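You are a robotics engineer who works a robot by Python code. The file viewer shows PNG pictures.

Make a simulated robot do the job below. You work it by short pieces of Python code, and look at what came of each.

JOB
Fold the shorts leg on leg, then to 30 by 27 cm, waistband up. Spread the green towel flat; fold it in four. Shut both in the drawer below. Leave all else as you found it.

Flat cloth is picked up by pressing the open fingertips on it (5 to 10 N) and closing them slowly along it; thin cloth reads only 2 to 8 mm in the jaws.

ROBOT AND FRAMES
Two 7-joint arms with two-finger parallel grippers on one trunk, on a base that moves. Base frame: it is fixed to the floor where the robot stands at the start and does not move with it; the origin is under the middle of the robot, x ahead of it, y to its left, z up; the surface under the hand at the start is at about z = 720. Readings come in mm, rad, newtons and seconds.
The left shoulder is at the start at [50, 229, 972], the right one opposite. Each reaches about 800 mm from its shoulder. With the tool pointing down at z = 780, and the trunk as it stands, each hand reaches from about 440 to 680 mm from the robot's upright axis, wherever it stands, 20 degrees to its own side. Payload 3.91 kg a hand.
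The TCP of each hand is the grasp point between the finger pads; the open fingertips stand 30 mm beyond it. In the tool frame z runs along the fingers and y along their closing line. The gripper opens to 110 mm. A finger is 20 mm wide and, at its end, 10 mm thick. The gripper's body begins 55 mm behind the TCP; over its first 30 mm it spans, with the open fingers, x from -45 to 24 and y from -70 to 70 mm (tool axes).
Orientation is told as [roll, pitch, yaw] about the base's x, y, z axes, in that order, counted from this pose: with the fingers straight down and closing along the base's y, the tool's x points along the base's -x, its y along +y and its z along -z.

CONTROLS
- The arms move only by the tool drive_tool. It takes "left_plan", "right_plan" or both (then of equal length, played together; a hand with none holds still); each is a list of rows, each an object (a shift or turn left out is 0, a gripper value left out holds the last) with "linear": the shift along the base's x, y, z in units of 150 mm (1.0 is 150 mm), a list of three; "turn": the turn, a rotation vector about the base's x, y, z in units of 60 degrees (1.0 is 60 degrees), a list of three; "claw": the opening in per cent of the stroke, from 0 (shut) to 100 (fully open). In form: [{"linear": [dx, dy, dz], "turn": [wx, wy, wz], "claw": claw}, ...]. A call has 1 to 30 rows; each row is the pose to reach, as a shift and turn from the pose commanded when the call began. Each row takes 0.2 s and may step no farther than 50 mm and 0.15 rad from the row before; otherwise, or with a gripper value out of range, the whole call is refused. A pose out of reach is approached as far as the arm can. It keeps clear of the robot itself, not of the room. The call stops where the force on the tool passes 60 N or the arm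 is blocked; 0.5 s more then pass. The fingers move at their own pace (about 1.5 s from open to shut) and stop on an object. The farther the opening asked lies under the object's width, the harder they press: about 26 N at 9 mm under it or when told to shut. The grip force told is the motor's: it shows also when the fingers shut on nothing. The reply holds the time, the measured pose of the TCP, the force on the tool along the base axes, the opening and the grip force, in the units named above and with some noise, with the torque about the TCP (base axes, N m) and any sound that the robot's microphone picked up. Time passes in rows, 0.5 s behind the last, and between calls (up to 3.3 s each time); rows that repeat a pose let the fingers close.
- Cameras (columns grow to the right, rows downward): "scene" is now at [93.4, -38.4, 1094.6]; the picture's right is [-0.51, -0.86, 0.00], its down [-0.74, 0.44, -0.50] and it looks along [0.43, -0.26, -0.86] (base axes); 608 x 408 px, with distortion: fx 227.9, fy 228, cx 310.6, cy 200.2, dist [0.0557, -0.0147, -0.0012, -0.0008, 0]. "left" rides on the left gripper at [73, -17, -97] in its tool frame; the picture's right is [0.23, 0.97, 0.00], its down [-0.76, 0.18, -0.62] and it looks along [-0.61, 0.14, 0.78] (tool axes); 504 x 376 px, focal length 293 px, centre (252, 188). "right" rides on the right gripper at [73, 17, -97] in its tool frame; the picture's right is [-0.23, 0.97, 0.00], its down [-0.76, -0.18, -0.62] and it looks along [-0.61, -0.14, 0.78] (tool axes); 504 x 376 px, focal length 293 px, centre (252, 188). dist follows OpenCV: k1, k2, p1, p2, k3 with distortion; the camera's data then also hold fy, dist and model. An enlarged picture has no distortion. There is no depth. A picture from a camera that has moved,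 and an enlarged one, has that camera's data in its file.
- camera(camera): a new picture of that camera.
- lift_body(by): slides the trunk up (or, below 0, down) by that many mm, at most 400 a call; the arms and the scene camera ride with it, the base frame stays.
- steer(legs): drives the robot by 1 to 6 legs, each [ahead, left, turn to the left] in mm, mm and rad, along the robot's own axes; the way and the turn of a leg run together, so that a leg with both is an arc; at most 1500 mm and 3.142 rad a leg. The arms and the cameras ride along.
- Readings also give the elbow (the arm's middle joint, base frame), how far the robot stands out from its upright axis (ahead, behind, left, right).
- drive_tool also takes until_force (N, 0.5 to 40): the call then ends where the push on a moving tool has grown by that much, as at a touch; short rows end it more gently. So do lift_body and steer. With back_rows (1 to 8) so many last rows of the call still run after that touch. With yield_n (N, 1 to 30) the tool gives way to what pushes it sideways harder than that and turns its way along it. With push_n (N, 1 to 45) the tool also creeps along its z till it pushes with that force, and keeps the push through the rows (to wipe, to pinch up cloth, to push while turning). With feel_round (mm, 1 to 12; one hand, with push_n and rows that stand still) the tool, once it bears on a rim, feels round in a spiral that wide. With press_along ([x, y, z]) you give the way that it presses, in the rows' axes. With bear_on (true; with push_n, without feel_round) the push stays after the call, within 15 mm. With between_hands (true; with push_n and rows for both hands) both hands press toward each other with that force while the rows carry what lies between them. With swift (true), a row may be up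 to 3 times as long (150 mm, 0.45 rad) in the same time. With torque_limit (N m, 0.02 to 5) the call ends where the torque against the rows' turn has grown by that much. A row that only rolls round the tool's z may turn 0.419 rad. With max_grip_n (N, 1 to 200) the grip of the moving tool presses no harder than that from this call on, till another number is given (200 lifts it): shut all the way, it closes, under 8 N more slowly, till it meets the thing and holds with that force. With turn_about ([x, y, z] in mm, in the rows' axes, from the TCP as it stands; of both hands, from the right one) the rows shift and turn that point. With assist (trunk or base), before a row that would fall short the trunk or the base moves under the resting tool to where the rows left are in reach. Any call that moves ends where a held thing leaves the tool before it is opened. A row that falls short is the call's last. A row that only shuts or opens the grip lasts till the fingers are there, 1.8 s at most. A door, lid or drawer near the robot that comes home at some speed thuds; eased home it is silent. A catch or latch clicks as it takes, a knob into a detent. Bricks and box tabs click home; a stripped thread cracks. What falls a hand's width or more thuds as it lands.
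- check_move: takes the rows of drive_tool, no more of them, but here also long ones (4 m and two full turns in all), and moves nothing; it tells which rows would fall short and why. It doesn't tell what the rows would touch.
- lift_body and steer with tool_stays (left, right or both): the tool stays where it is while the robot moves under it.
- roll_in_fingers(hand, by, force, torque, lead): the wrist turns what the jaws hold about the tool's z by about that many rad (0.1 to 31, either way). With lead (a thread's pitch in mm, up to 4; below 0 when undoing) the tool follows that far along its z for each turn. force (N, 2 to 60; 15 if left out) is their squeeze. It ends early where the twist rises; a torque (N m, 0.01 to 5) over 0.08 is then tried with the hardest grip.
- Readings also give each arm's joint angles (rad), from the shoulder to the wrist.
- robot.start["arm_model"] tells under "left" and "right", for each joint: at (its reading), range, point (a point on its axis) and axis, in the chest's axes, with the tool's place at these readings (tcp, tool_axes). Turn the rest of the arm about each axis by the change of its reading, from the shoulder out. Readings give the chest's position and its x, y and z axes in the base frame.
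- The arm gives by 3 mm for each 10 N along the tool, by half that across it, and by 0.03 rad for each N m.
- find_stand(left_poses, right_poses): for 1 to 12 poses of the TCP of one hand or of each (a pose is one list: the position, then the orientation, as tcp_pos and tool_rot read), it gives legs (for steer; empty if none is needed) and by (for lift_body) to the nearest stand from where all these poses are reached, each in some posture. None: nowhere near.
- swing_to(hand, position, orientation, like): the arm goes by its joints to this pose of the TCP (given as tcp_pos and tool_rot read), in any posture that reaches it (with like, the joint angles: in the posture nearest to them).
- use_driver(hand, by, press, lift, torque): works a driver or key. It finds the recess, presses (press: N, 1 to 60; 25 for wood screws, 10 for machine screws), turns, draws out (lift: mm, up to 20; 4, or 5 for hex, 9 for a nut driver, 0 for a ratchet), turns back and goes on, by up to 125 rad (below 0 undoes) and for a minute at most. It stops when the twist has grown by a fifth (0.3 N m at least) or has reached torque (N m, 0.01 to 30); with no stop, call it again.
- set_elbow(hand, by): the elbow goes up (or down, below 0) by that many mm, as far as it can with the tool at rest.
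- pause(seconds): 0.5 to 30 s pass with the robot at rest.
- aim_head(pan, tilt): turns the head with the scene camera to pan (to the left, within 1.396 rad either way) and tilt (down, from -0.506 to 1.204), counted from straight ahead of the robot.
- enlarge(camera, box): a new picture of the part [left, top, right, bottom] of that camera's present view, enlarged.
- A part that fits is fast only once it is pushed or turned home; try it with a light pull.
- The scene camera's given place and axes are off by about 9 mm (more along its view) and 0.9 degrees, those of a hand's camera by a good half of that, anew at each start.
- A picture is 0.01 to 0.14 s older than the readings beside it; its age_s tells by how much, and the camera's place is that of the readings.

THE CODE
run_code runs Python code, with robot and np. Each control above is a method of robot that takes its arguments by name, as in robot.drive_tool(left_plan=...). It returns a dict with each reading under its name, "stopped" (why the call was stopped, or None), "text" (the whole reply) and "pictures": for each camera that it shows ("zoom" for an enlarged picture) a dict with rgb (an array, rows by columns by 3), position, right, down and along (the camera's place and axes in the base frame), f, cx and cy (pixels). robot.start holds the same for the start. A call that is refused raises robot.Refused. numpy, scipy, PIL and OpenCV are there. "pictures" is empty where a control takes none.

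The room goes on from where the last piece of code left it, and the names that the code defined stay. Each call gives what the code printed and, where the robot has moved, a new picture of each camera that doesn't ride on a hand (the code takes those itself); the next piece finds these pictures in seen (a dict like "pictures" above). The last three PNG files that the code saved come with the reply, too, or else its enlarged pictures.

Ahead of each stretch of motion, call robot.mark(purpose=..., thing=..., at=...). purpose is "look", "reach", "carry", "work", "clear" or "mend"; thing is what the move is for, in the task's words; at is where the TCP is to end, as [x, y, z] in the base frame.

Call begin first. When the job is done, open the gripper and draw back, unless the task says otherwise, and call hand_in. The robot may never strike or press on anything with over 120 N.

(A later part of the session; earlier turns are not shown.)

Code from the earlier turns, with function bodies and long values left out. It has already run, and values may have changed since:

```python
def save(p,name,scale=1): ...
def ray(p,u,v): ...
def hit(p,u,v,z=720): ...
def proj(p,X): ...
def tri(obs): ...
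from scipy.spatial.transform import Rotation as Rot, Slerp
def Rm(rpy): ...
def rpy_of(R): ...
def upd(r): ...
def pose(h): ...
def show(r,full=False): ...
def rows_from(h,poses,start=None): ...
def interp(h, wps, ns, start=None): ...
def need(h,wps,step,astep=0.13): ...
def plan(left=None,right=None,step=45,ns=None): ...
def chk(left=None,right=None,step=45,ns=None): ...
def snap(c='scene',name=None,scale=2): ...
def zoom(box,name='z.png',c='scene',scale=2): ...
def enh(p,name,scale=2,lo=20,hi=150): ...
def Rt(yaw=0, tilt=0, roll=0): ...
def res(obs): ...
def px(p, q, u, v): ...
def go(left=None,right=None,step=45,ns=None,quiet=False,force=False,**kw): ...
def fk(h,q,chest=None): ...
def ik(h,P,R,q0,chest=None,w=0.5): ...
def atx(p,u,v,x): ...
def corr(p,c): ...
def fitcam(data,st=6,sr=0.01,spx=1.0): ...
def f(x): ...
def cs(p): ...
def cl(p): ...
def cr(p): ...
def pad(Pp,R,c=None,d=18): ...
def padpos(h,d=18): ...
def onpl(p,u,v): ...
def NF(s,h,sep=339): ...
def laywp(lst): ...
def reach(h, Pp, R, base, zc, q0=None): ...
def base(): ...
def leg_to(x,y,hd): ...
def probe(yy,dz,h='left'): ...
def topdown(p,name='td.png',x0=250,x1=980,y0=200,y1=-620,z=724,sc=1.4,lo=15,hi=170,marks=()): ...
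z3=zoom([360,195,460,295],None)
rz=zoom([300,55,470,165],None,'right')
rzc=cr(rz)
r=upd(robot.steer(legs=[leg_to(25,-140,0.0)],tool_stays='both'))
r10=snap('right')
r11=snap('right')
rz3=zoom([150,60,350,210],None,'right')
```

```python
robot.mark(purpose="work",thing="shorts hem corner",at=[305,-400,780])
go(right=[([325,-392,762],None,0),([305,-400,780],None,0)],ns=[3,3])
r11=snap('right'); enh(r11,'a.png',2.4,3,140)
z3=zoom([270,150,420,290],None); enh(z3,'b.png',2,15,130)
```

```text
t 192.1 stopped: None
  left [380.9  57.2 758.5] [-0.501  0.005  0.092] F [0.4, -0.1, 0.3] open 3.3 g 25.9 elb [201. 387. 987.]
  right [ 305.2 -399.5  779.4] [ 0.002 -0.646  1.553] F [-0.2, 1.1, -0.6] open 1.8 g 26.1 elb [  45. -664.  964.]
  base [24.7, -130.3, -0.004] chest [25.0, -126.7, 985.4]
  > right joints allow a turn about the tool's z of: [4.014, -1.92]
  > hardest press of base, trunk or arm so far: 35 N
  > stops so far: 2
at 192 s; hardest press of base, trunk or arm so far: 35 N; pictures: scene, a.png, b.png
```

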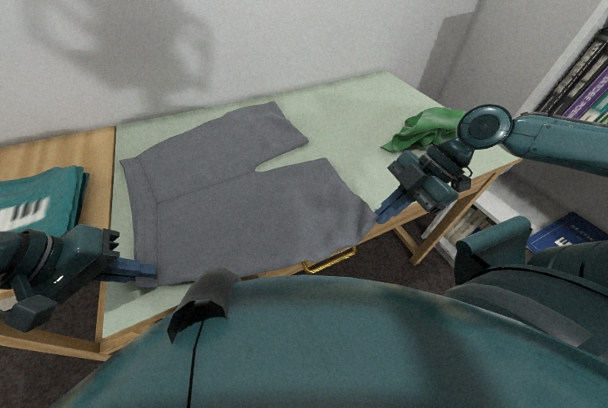

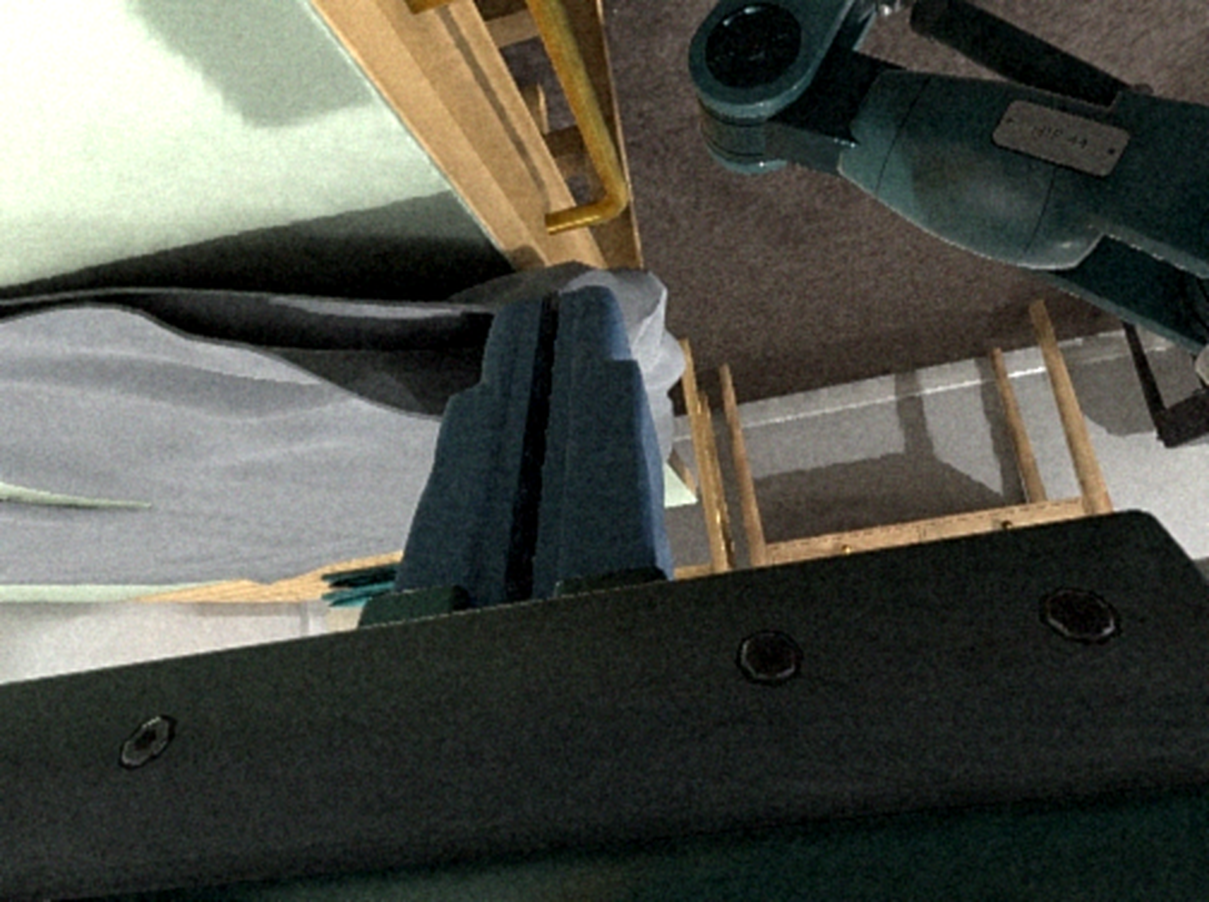

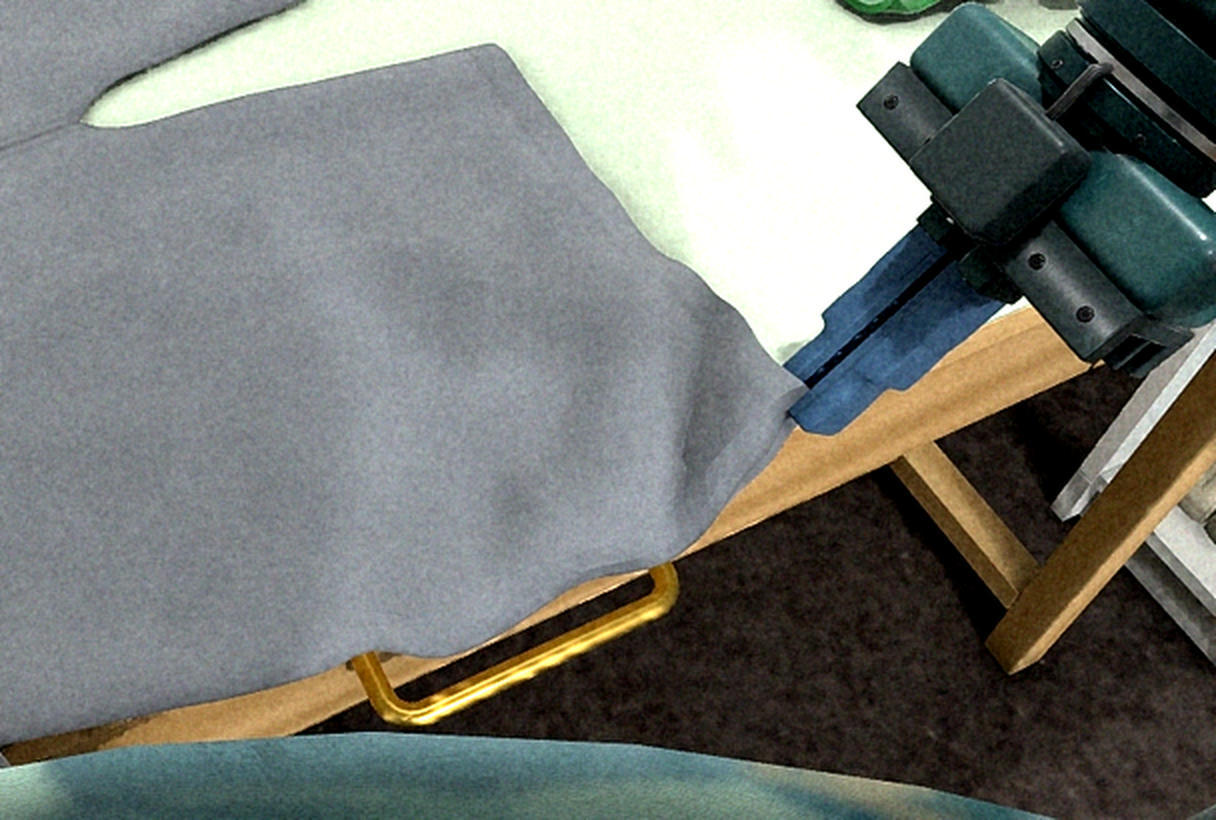

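```python
A0=np.array([551,36,719.3]); ax=np.array([0.101,-0.995,0]); pe=np.array([0.995,0.101,0])
def F1(al,pp,h): return A0+ax*al+pe*pp+[0,0,h]
def Rlean(yaw,lx,ly):
    # tool yawed, then leant so that its fingers point along (lx,ly,-1)
    z=np.array([lx,ly,-1.]);z/=np.linalg.norm(z); a=np.cross([0,0,-1.],z); n=np.linalg.norm(a)
    Q=np.eye(3) if n<1e-9 else Rot.from_rotvec(a/n*np.arcsin(n)).as_matrix()
    return Q@Rt(yaw,0)
robot.mark(purpose="work",thing="shorts, leg on leg",at=F1(400,-50,255).round().tolist())
wl=[pad(F1(-31,-130,80),Rlean(0.5,0,-0.55),0),pad(F1(-31,-45,135),Rlean(1.15,0,-0.55),0)]
wr=[pad(F1(400,-205,150),Rlean(1.55,0,0.75),0),pad(F1(402,-55,250),Rlean(1.55,0.1,0.7),0)]
go(left=wl,right=wr,ns=[5,6])
z3=zoom([100,60,420,290],None); enh(z3,'b.png',2,15,150)
```

```text
t 194.9 stopped: None
  left [502.9  71.2 870.5] [-0.221  0.455  1.095] F [-0.1, -0.4, -0.2] open 3.3 g 26.2 elb [ 264.  345. 1033.]
  right [ 535.5 -379.7  984. ] [-0.082 -0.613  1.571] F [-0.4, 1.5, -0.9] open 1.8 g 26.0 elb [ 247. -598. 1073.]
  base [24.7, -130.3, -0.004] chest [24.9, -126.7, 985.0]
  > left joints allow a turn about the tool's z of: [4.887, -1.222]
  > right joints allow a turn about the tool's z of: [4.363, -1.92]
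  > hardest press of base, trunk or arm so far: 35 N
  > stops so far: 2
at 195 s; hardest press of base, trunk or arm so far: 35 N; pictures: scene, b.png
```

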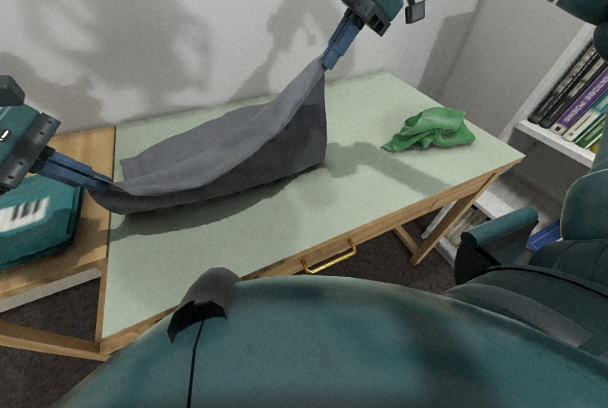

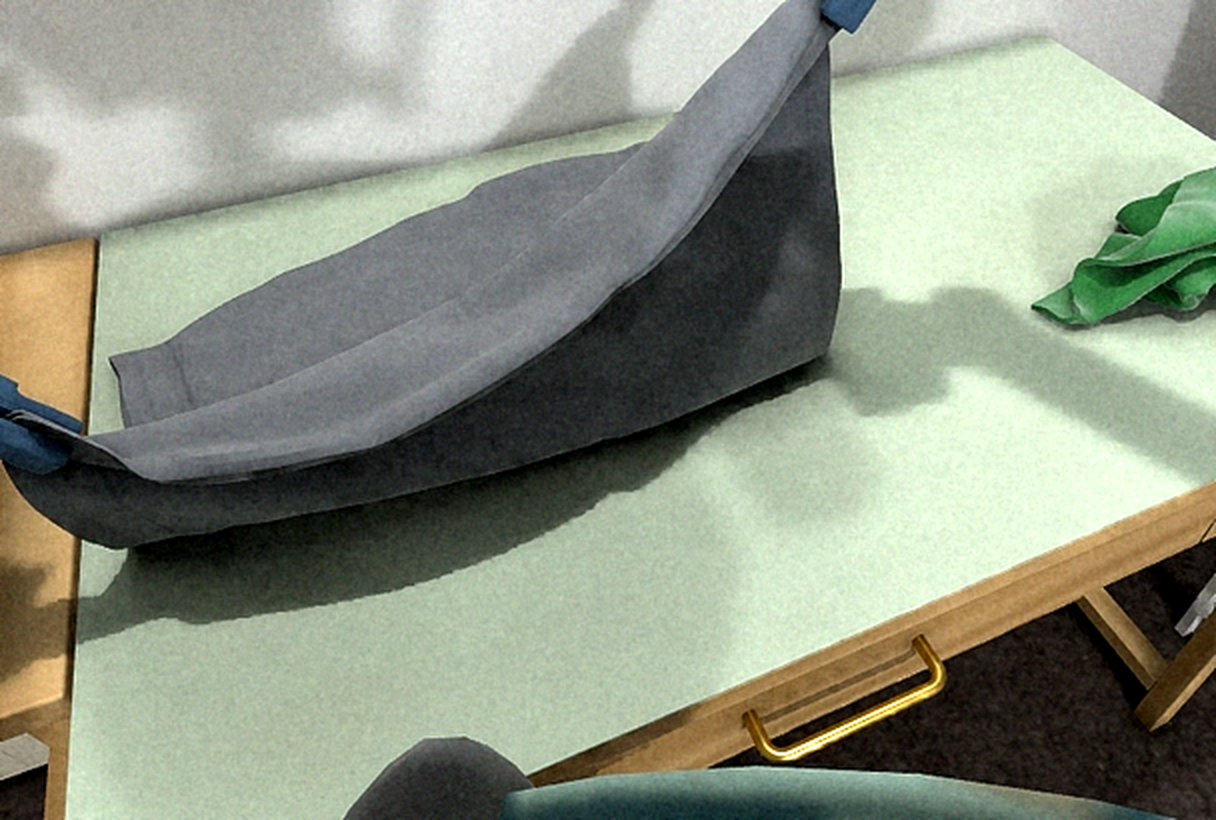

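```python
wl=[pad(F1(-34,-45,138),Rlean(1.4,0,-0.55),0)]
wr=[pad(F1(412,-55,252),Rlean(1.55,0.15,0.7),0)]
go(left=wl,right=wr,ns=[3])
r=upd(robot.steer(legs=[[95,0,0]])); show(r)
z3=zoom([60,60,420,300],None); enh(z3,'b.png',2,15,150)
print(padpos('left'),padpos('right'))
```

```text
t 197.6 stopped: None
  left [502.9  73.9 872.2] [-0.092  0.494  1.382] F [0.1, -0.9, -0.2] open 3.3 g 26.1 elb [ 262.  346. 1036.]
  right [ 535.4 -389.9  985.6] [-0.139 -0.605  1.599] F [-0.2, 1.7, -1.0] open 1.8 g 25.9 elb [ 238. -603. 1075.]
  base [24.7, -130.3, -0.004] chest [25.0, -126.7, 985.2]
  > left joints allow a turn about the tool's z of: [5.061, -1.047]
  > right joints allow a turn about the tool's z of: [4.363, -1.92]
  > hardest press of base, trunk or arm so far: 35 N
  > stops so far: 2
t 201.7 stopped: stopped in leg 1: the robot was blocked (the scanner: something stands in the base's way); the commanded pose is now the measured one
  left [565.7  73.9 874.2] [-0.092  0.492  1.383] F [0.1, -0.5, -0.1] open 3.3 g 25.9 elb [ 325.  346. 1037.]
  right [ 599.1 -389.   985.6] [-0.14  -0.606  1.6  ] F [0.0, 1.7, -0.9] open 1.8 g 26.0 elb [ 303. -603. 1075.]
  base [88.7, -126.2, -0.005] chest [88.0, -126.7, 985.5]
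  > hardest press of base, trunk or arm so far: 35 N
  > stops so far: 3
  > stopped in leg 1: the robot was blocked (the scanner: something stands in the base's way); the commanded pose is now the measured one
[565.74383856  65.27308381 858.40207624] [ 601.31426547 -378.77877959  970.94995967]
at 202 s; hardest press of base, trunk or arm so far: 35 N; pictures: scene, b.png
```

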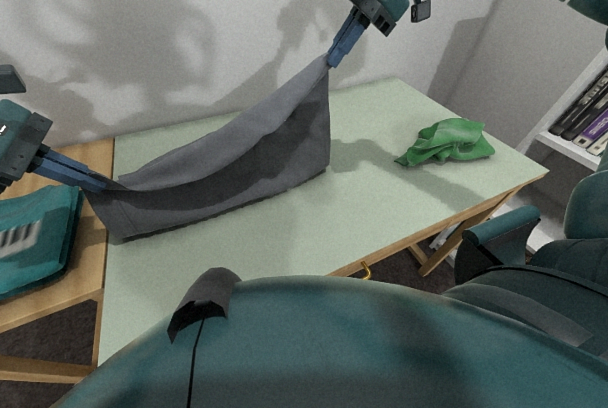

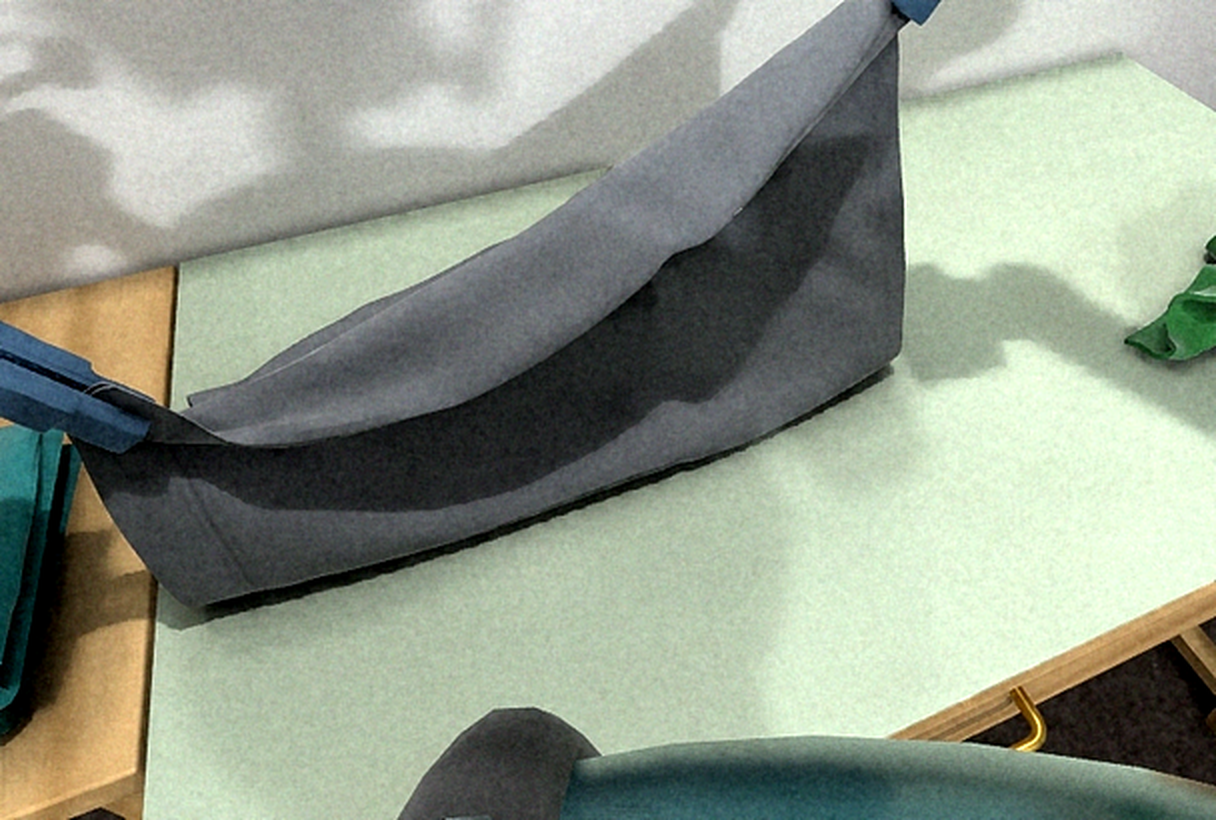

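```python
wl=[pad(F1(-33,95,110),Rlean(1.8,0,-0.45),0),pad(F1(-33,150,55),Rlean(2.1,0,-0.4),0),pad(F1(-32,164,32),Rlean(2.2,0,-0.4),0)]
wr=[pad(F1(410,165,200),Rlean(1.2,0.55,0.55),0),pad(F1(408,262,95),Rlean(0.85,0.9,0.35),0),pad(F1(405,288,40),Rlean(0.7,1.05,0.3),0)]
chk(left=wl,right=wr,ns=[5,4,3])
```

```text
every row is in reach
at 202 s; hardest press of base, trunk or arm so far: 35 N; pictures: scene
```

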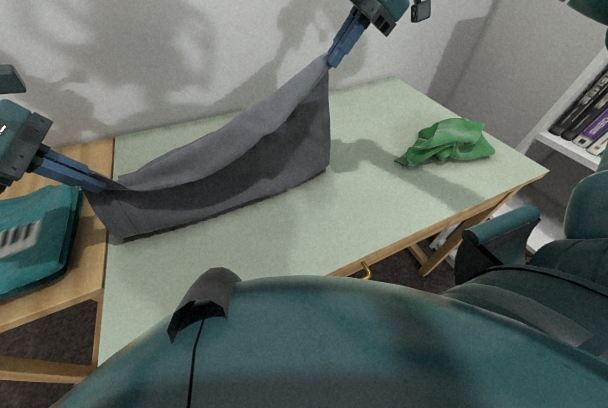

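```python
robot.mark(purpose="work",thing="shorts, leg on leg",at=[866,-342,772])
go(left=wl[:2],right=wr[:2],ns=[4,3])
pF=snap('scene'); z3=zoom([60,60,420,300],None); enh(z3,'b.png',2,15,150)
```

```text
t 203.7 stopped: None
  left [696.7  90.3 790.1] [0.197 0.328 2.133] F [0.4, -1.0, -0.1] open 3.3 g 26.4 elb [ 412.  249. 1007.]
  right [ 840.6 -347.4  827.2] [-0.417 -0.667  1.   ] F [-0.7, 2.8, -1.0] open 1.8 g 26.3 elb [ 428. -463. 1009.]
  base [88.7, -126.2, -0.005] chest [88.0, -126.7, 985.1]
  > left joints allow a turn about the tool's z of: [5.411, -0.698]
  > right joints allow a turn about the tool's z of: [3.84, -2.443]
  > hardest press of base, trunk or arm so far: 35 N
  > stops so far: 3
at 204 s; hardest press of base, trunk or arm so far: 35 N; pictures: scene, b.png
```

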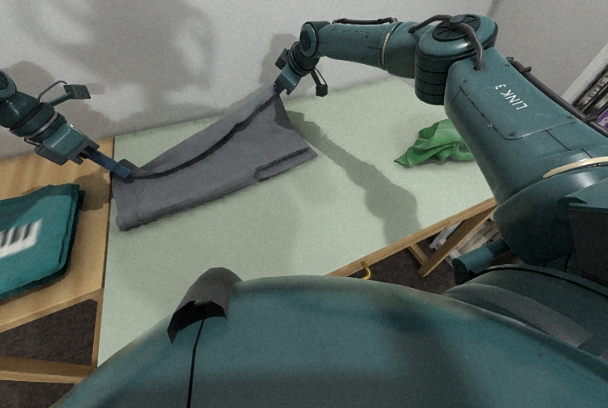

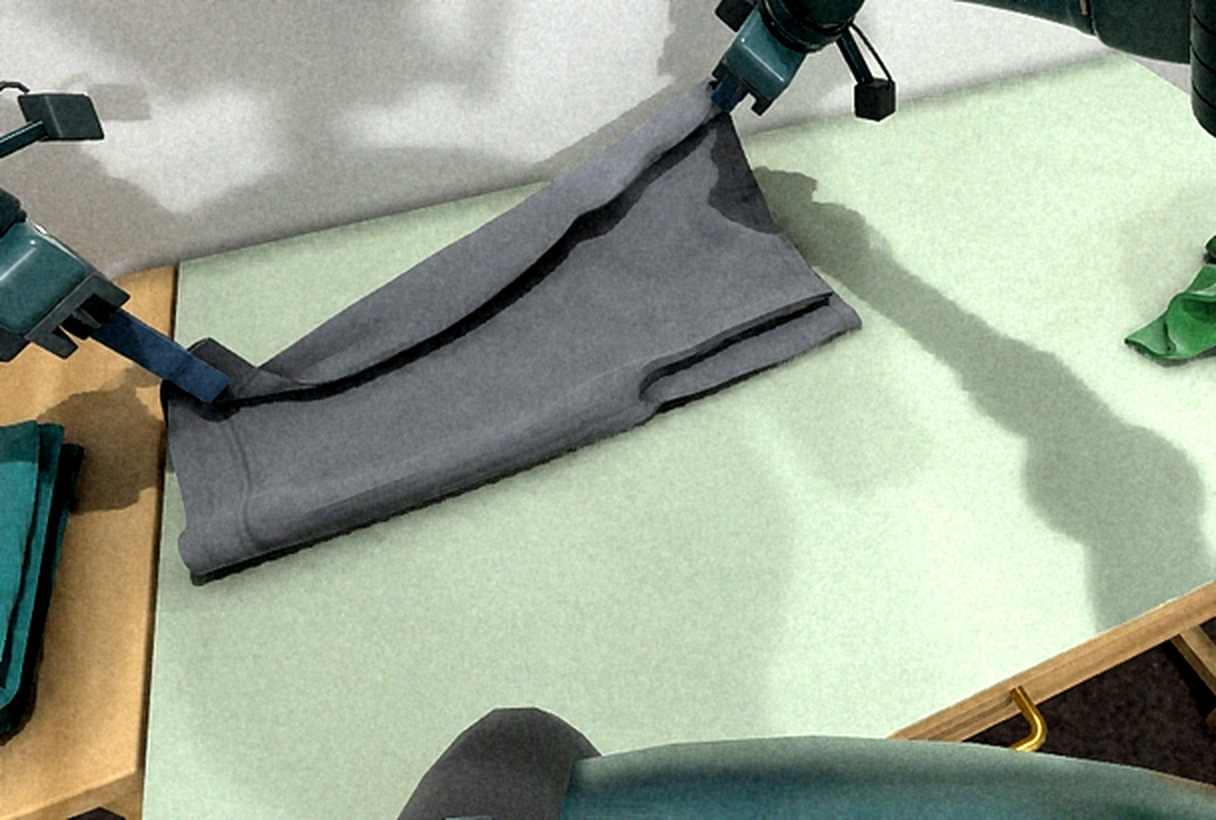

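```python
zc=cs(z3)
for nme,(u_,v_,z_) in dict(top_in=(830,297,735),bot_in=(860,325,724),crotch=(645,395,733),wfold=(190,568,735)).items(): print(nme,hit(zc,u_/2,v_/2,z_).round())
topdown(zc,'a.png',x0=450,y1=-500,z=728)
```

```text
top_in [ 656. -348.  735.]
bot_in [ 627. -362.  724.]
crotch [ 606. -184.  733.]
wfold [564. 100. 735.]
at 204 s; hardest press of base, trunk or arm so far: 35 N; pictures: a.png
```

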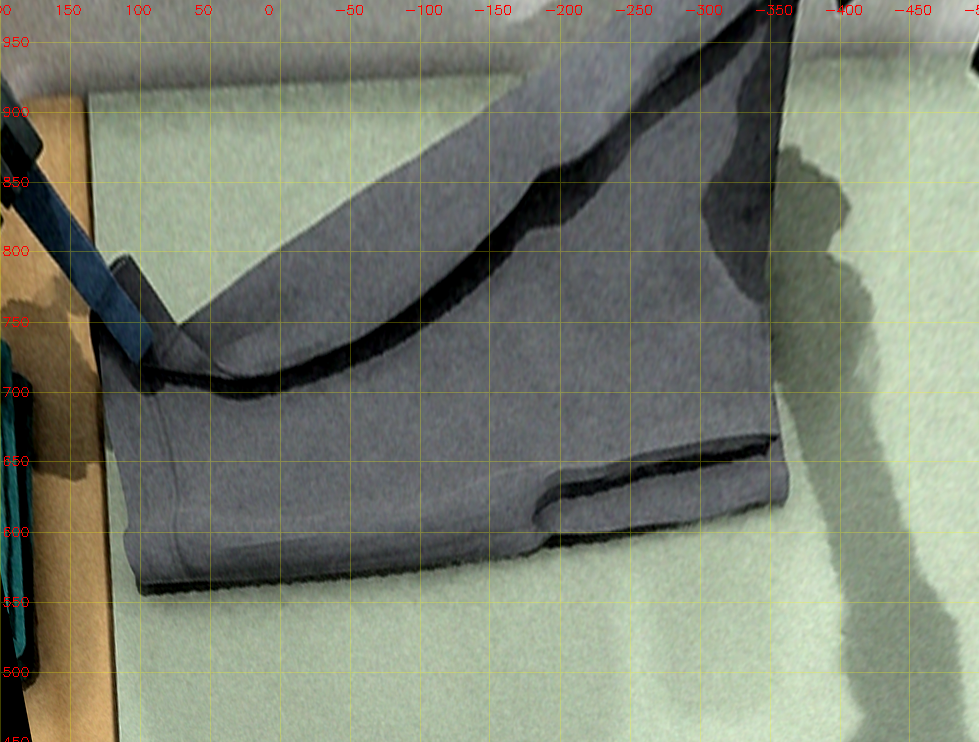

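```python
robot.mark(purpose="mend",thing="shorts, leg on leg",at=[866,-342,772])
wl=[pad(F1(-29,80,110),Rlean(2.0,0,-0.4),0),pad(F1(-27,12,150),Rlean(1.9,0,-0.45),0)]
wr=[pad(F1(406,150,200),Rlean(1.1,0.6,0.5),0),pad(F1(406,25,272),Rlean(1.3,0.35,0.55),0)]
go(left=wl,right=wr,ns=[4,5])
z3=zoom([60,60,420,300],None); enh(z3,'a.png',2,15,150)
wl=[pad(F1(-27,25,138),Rlean(1.9,0,-0.45),0),pad(F1(-27,55,112),Rlean(2.0,0,-0.4),0),pad(F1(-27,108,68),Rlean(2.1,0,-0.4),0)]
wr=[pad(F1(406,42,248),Rlean(1.3,0.4,0.55),0),pad(F1(406,98,192),Rlean(1.15,0.55,0.5),0),pad(F1(406,195,105),Rlean(0.9,0.8,0.38),0)]
go(left=wl,right=wr,ns=[3,4,5])
z3=zoom([60,60,420,300],None); enh(z3,'b.png',2,15,150);topdown(cs(z3),'c.png',x0=450,y1=-500,z=728)
```

```text
t 206.6 stopped: None
  left [560.3  72.2 885.5] [0.15  0.398 1.93 ] F [0.2, -0.4, -0.3] open 3.3 g 26.0 elb [ 327.  339. 1058.]
  right [ 611.9 -374.2 1006.6] [-0.19  -0.545  1.353] F [-0.2, 1.7, -1.3] open 1.8 g 26.6 elb [ 295. -597. 1103.]
  base [88.7, -126.2, -0.005] chest [88.2, -126.7, 985.6]
  > left joints allow a turn about the tool's z of: [5.76, -0.698]
  > right joints allow a turn about the tool's z of: [4.014, -2.269]
  > hardest press of base, trunk or arm so far: 35 N
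  > stops so far: 3
t 210.5 stopped: None
  left [655.6  80.  805. ] [0.196 0.327 2.129] F [0.1, -0.4, -0.1] open 3.3 g 26.1 elb [ 389.  282. 1027.]
  right [ 775.3 -352.9  837.4] [-0.374 -0.642  1.021] F [-0.5, 1.8, -0.6] open 1.8 g 25.8 elb [ 392. -522. 1049.]
  base [88.7, -126.2, -0.005] chest [88.0, -126.7, 986.1]
  > left joints allow a turn about the tool's z of: [5.585, -0.524]
  > right joints allow a turn about the tool's z of: [3.665, -2.618]
  > hardest press of base, trunk or arm so far: 35 N
  > stops so far: 3
at 211 s; hardest press of base, trunk or arm so far: 35 N; pictures: scene, a.png, b.png, c.png
```

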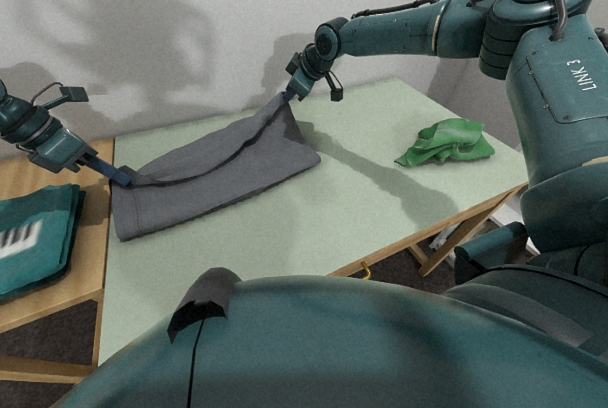

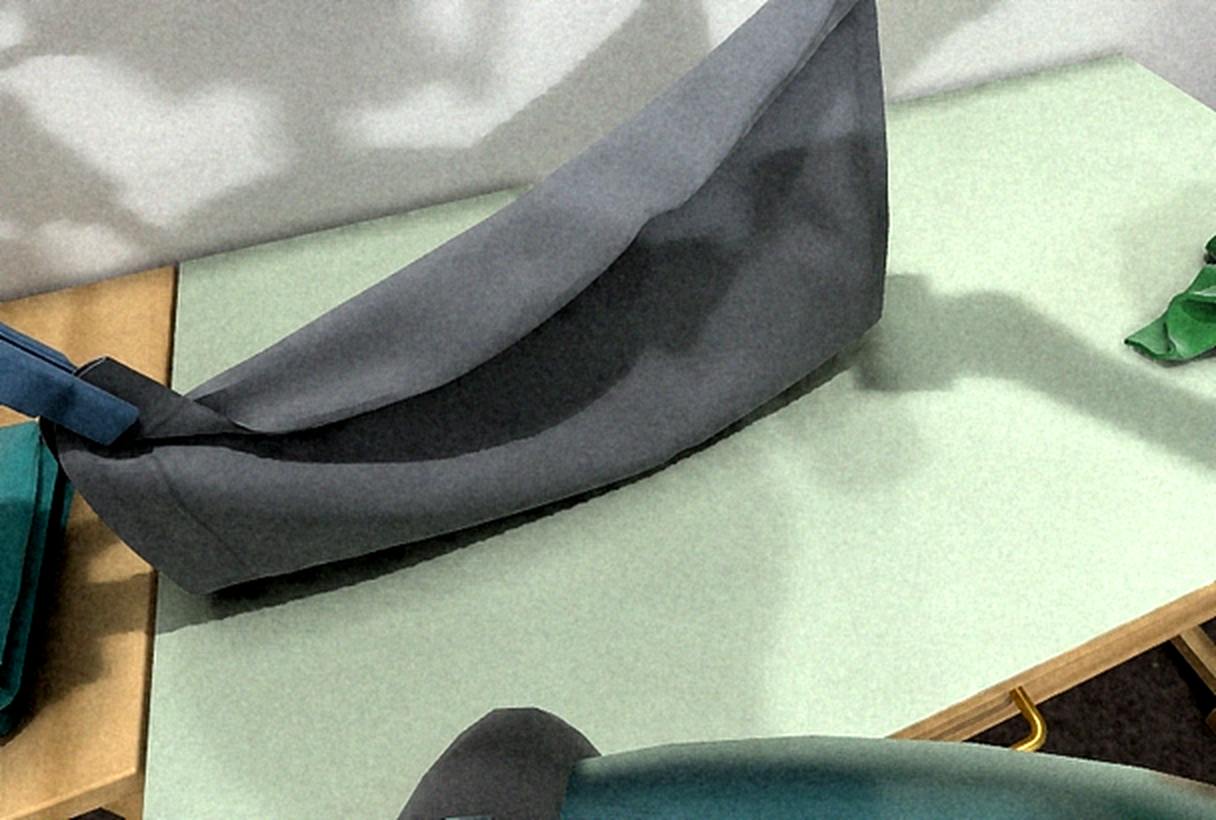

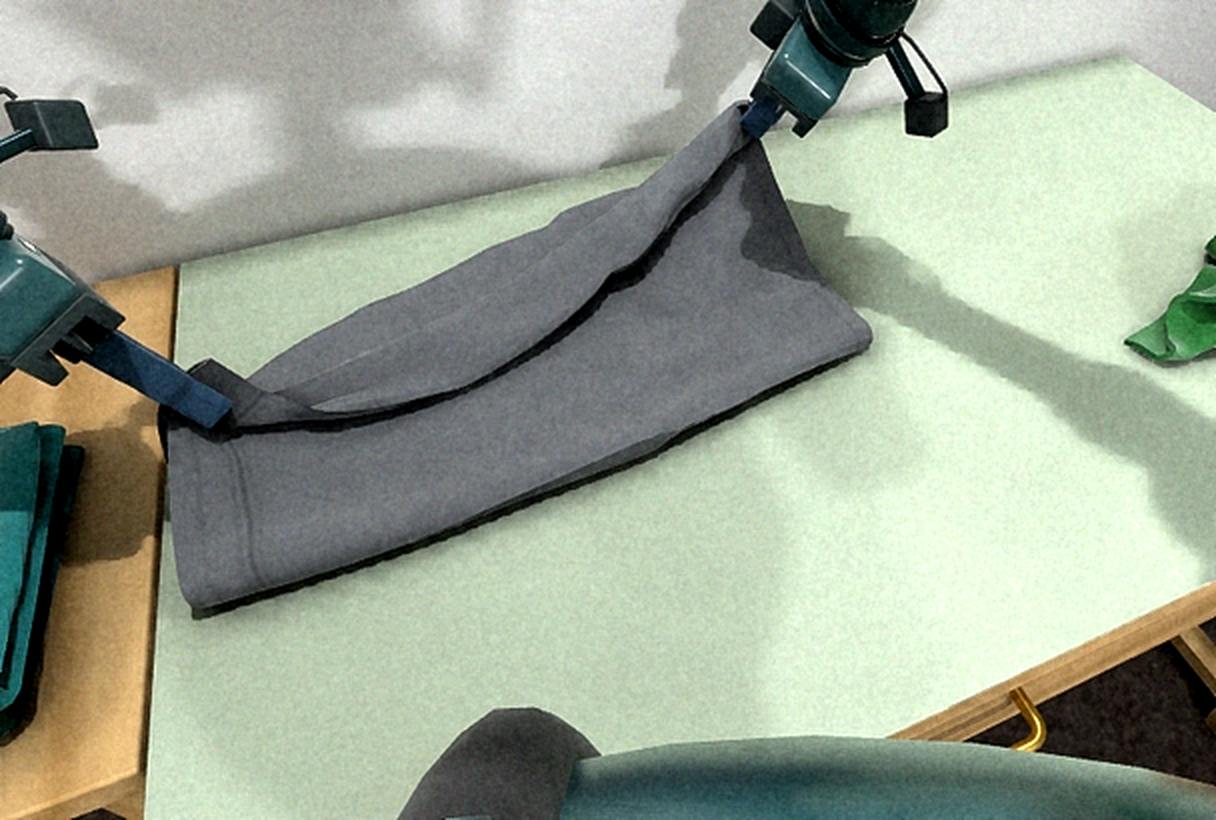

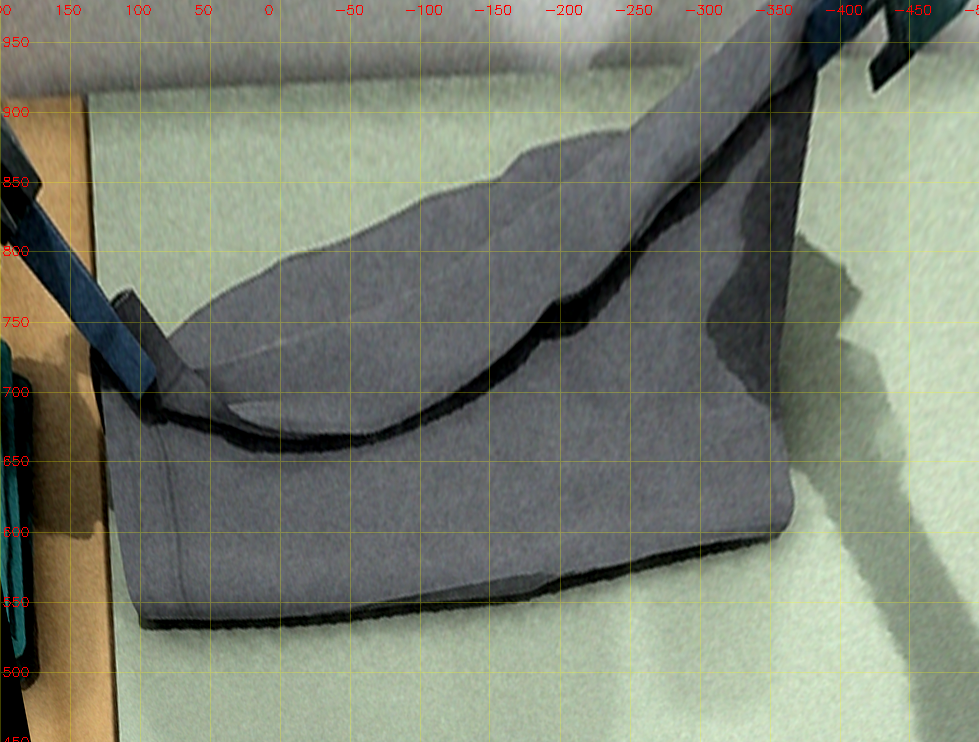

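```python
robot.mark(purpose="work",thing="shorts, leg on leg",at=[866,-342,772])
wl=[pad(F1(-27,145,48),Rlean(2.2,0,-0.4),0),pad(F1(-27,163,32),Rlean(2.3,0,-0.4),0)]
wr=[pad(F1(404,258,62),Rlean(0.78,0.95,0.33),0),pad(F1(402,288,40),Rlean(0.7,1.05,0.3),0)]
go(left=wl,right=wr,ns=[3,3])
z3=zoom([60,60,420,300],None); enh(z3,'b.png',2,15,150);topdown(cs(z3),'c.png',x0=450,y1=-500,z=730)
```

```text
t 212.7 stopped: None
  left [710.4  86.8 767.9] [0.257 0.283 2.337] F [0.0, 0.0, 0.7] open 3.3 g 25.6 elb [422. 229. 995.]
  right [ 864.8 -338.6  771.8] [-0.421 -0.737  0.867] F [-0.9, 1.8, -0.4] open 1.8 g 26.2 elb [ 440. -422.  963.]
  base [88.7, -126.2, -0.005] chest [88.0, -126.7, 986.1]
  > left joints allow a turn about the tool's z of: [5.585, -0.524]
  > right joints allow a turn about the tool's z of: [3.84, -2.443]
  > hardest press of base, trunk or arm so far: 35 N
  > stops so far: 3
at 213 s; hardest press of base, trunk or arm so far: 35 N; pictures: scene, b.png, c.png
```

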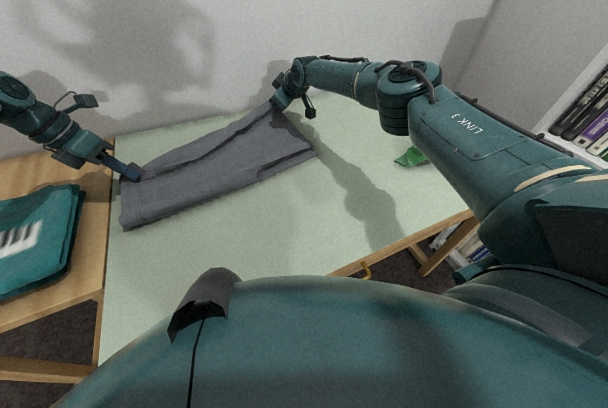

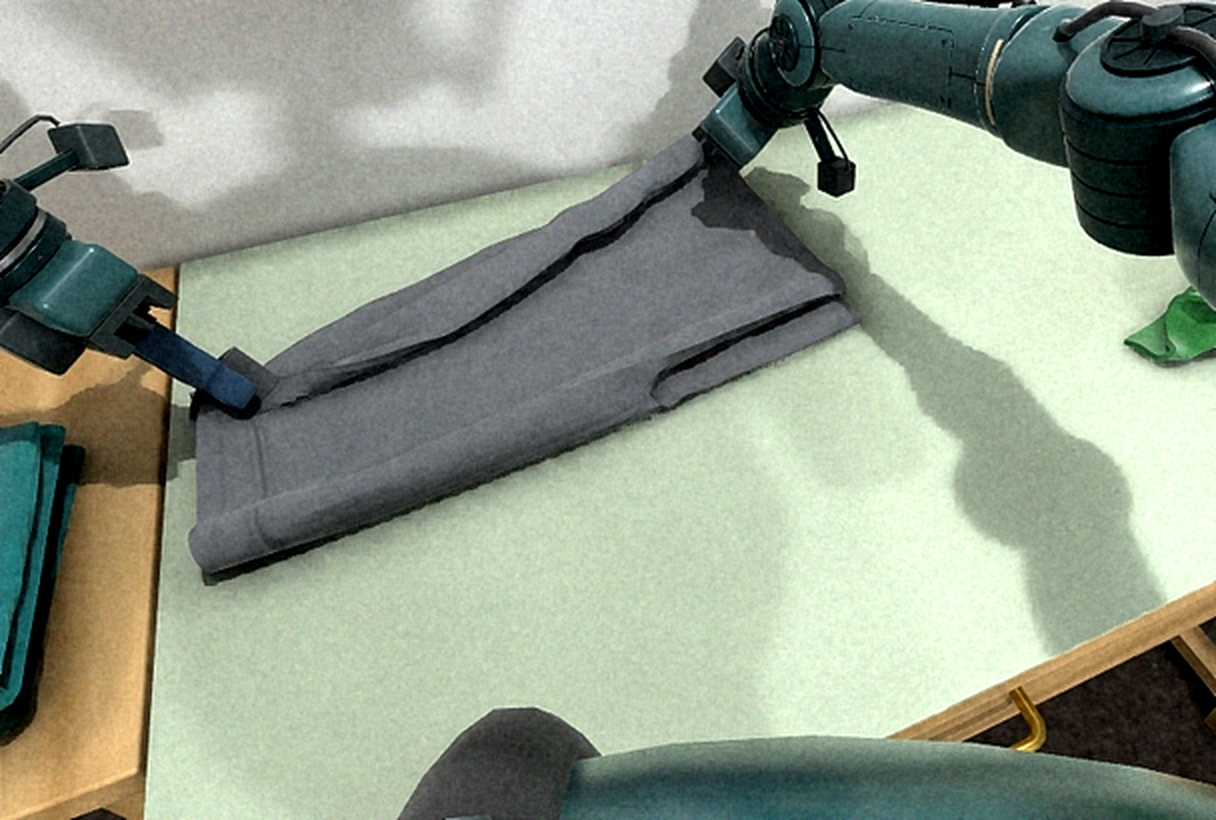

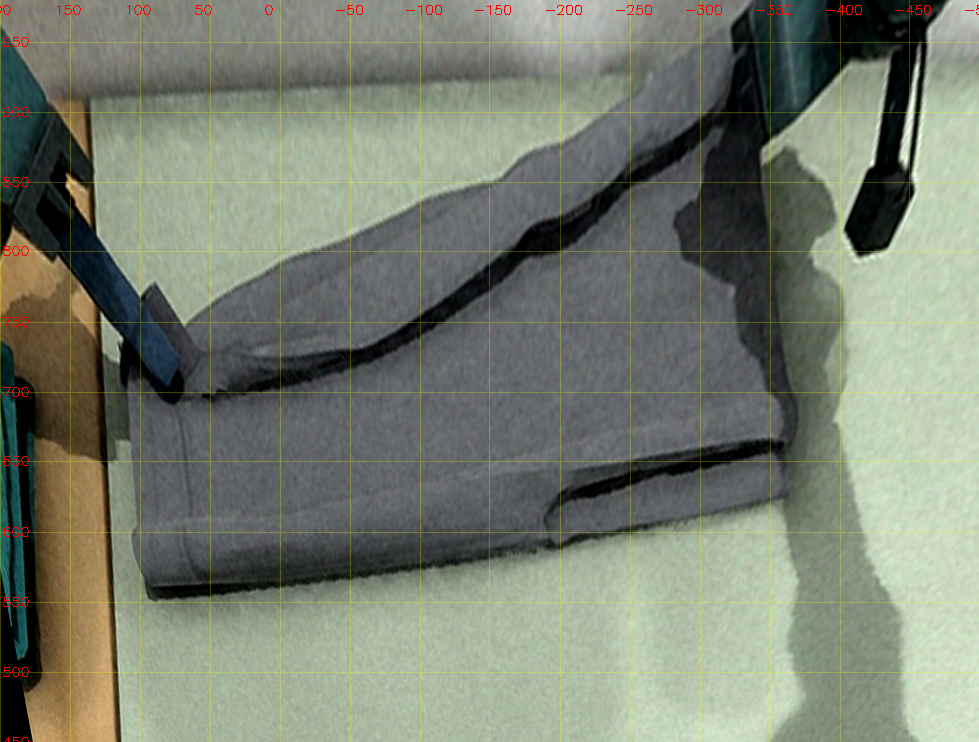

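```python
robot.mark(purpose="clear",thing="shorts",at=[720,-330,860])
PL,RL=pose('left');PR,RR=pose('right')
wl=[(PL+[0,0,1],RL,22),(PL+[6,14,12],RL,22),(PL+[-20,40,70],RL,22),([600,150,860],Rlean(1.0,0,-0.3),40)]
wr=[(PR+[0,0,1],RR,20),(PR+[2,-6,14],RR,20),(PR+[-30,-15,65],RR,20),([700,-400,870],Rlean(0.3,0.6,0.1),20)]
go(left=wl,right=wr,ns=[2,2,2,9])
z3=zoom([60,60,420,300],None); enh(z3,'b.png',2,15,150);topdown(cs(z3),'c.png',x0=450,y1=-500,z=730)
```

```text
t 216.6 stopped: None
  left [600.4 149.3 858.9] [-0.162  0.239  0.984] F [0.1, 0.1, 0.1] open 44.1 g 0.0 elb [ 332.  340. 1036.]
  right [ 700.6 -400.5  870. ] [-0.079 -0.542  0.32 ] F [-0.2, 1.2, -0.2] open 21.9 g 0.0 elb [ 346. -565. 1082.]
  base [88.7, -126.2, -0.005] chest [88.2, -126.7, 985.7]
  > left joints allow a turn about the tool's z of: [4.538, -1.571]
  > right joints allow a turn about the tool's z of: [2.618, -3.316]
  > hardest press of base, trunk or arm so far: 35 N
  > stops so far: 3
at 217 s; hardest press of base, trunk or arm so far: 35 N; pictures: scene, b.png, c.png
```

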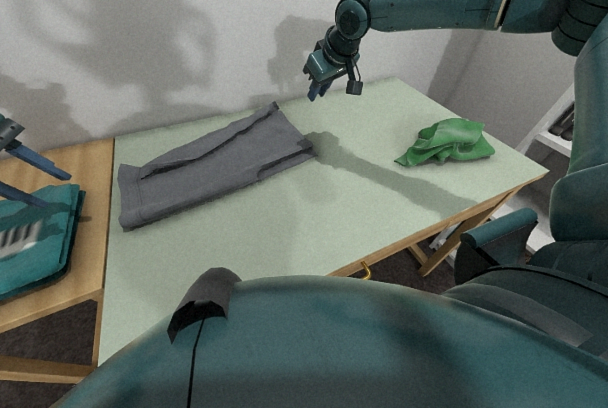

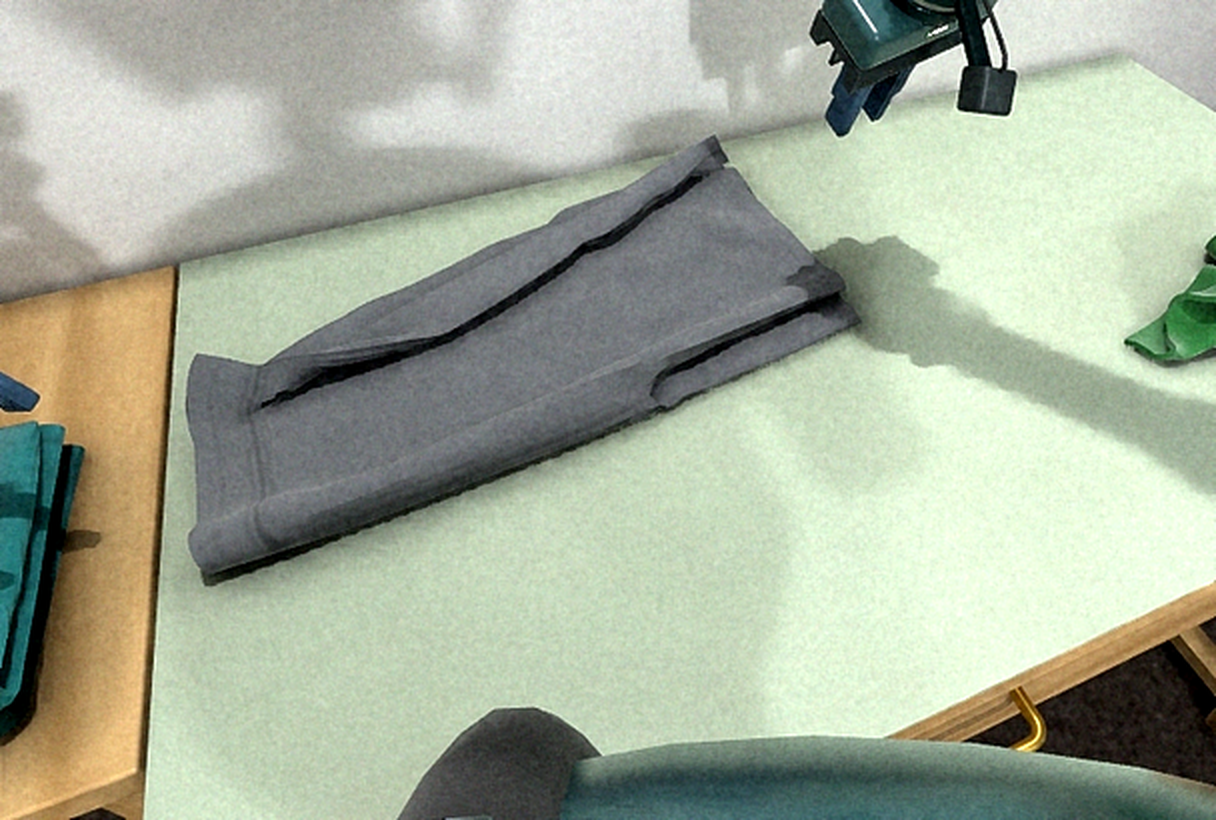

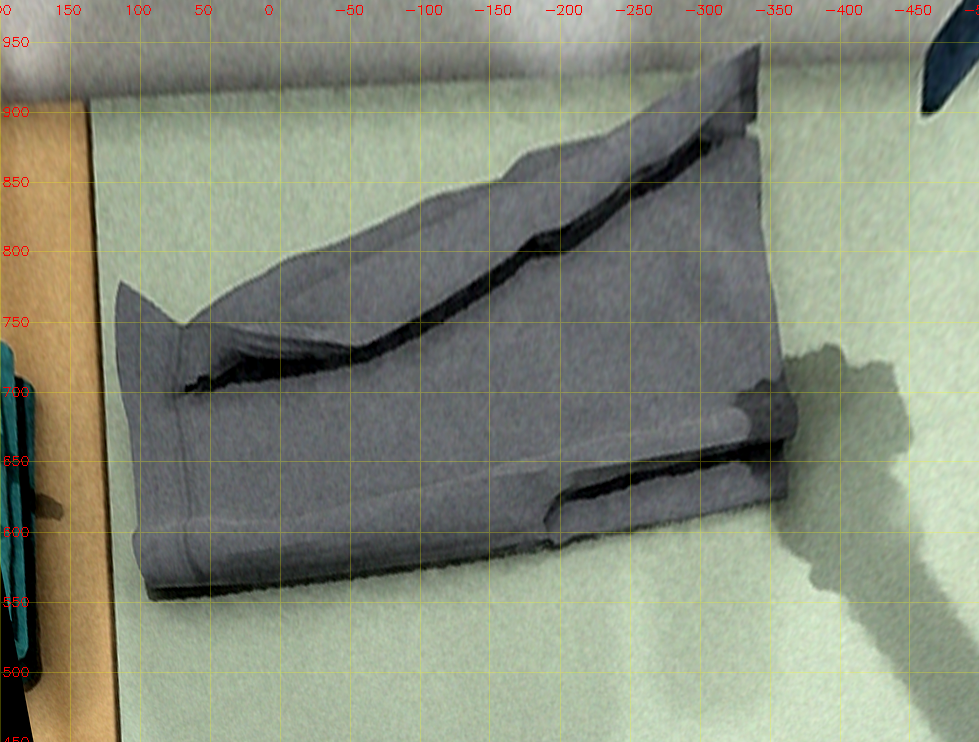

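```python
robot.mark(purpose="reach",thing="shorts, curled side",at=[700,-180,775])
go(right=[([680,-280,830],Rt(0.3,0.65),80),([690,-185,790],Rt(0.3,0.7),85)],ns=[3,3])
r12=snap('right'); enh(r12,'a.png',2.4,3,140)
z3=zoom([110,80,330,240],None); enh(z3,'b.png',2,15,150)
```

```text
t 218.5 stopped: None
  left [600.5 149.1 858.8] [-0.159  0.241  0.988] F [0.1, 0.3, 0.3] open 44.1 g 0.0 elb [ 332.  339. 1040.]
  right [ 690.3 -184.8  790. ] [ 0.    -0.694  0.301] F [-0.2, 1.2, 0.0] open 93.9 g 0.1 elb [ 424. -449. 1062.]
  base [88.7, -126.2, -0.005] chest [88.0, -126.7, 986.1]
  > right joints allow a turn about the tool's z of: [3.142, -4.363]
  > hardest press of base, trunk or arm so far: 35 N
  > stops so far: 3
at 218 s; hardest press of base, trunk or arm so far: 35 N; pictures: scene, a.png, b.png
```

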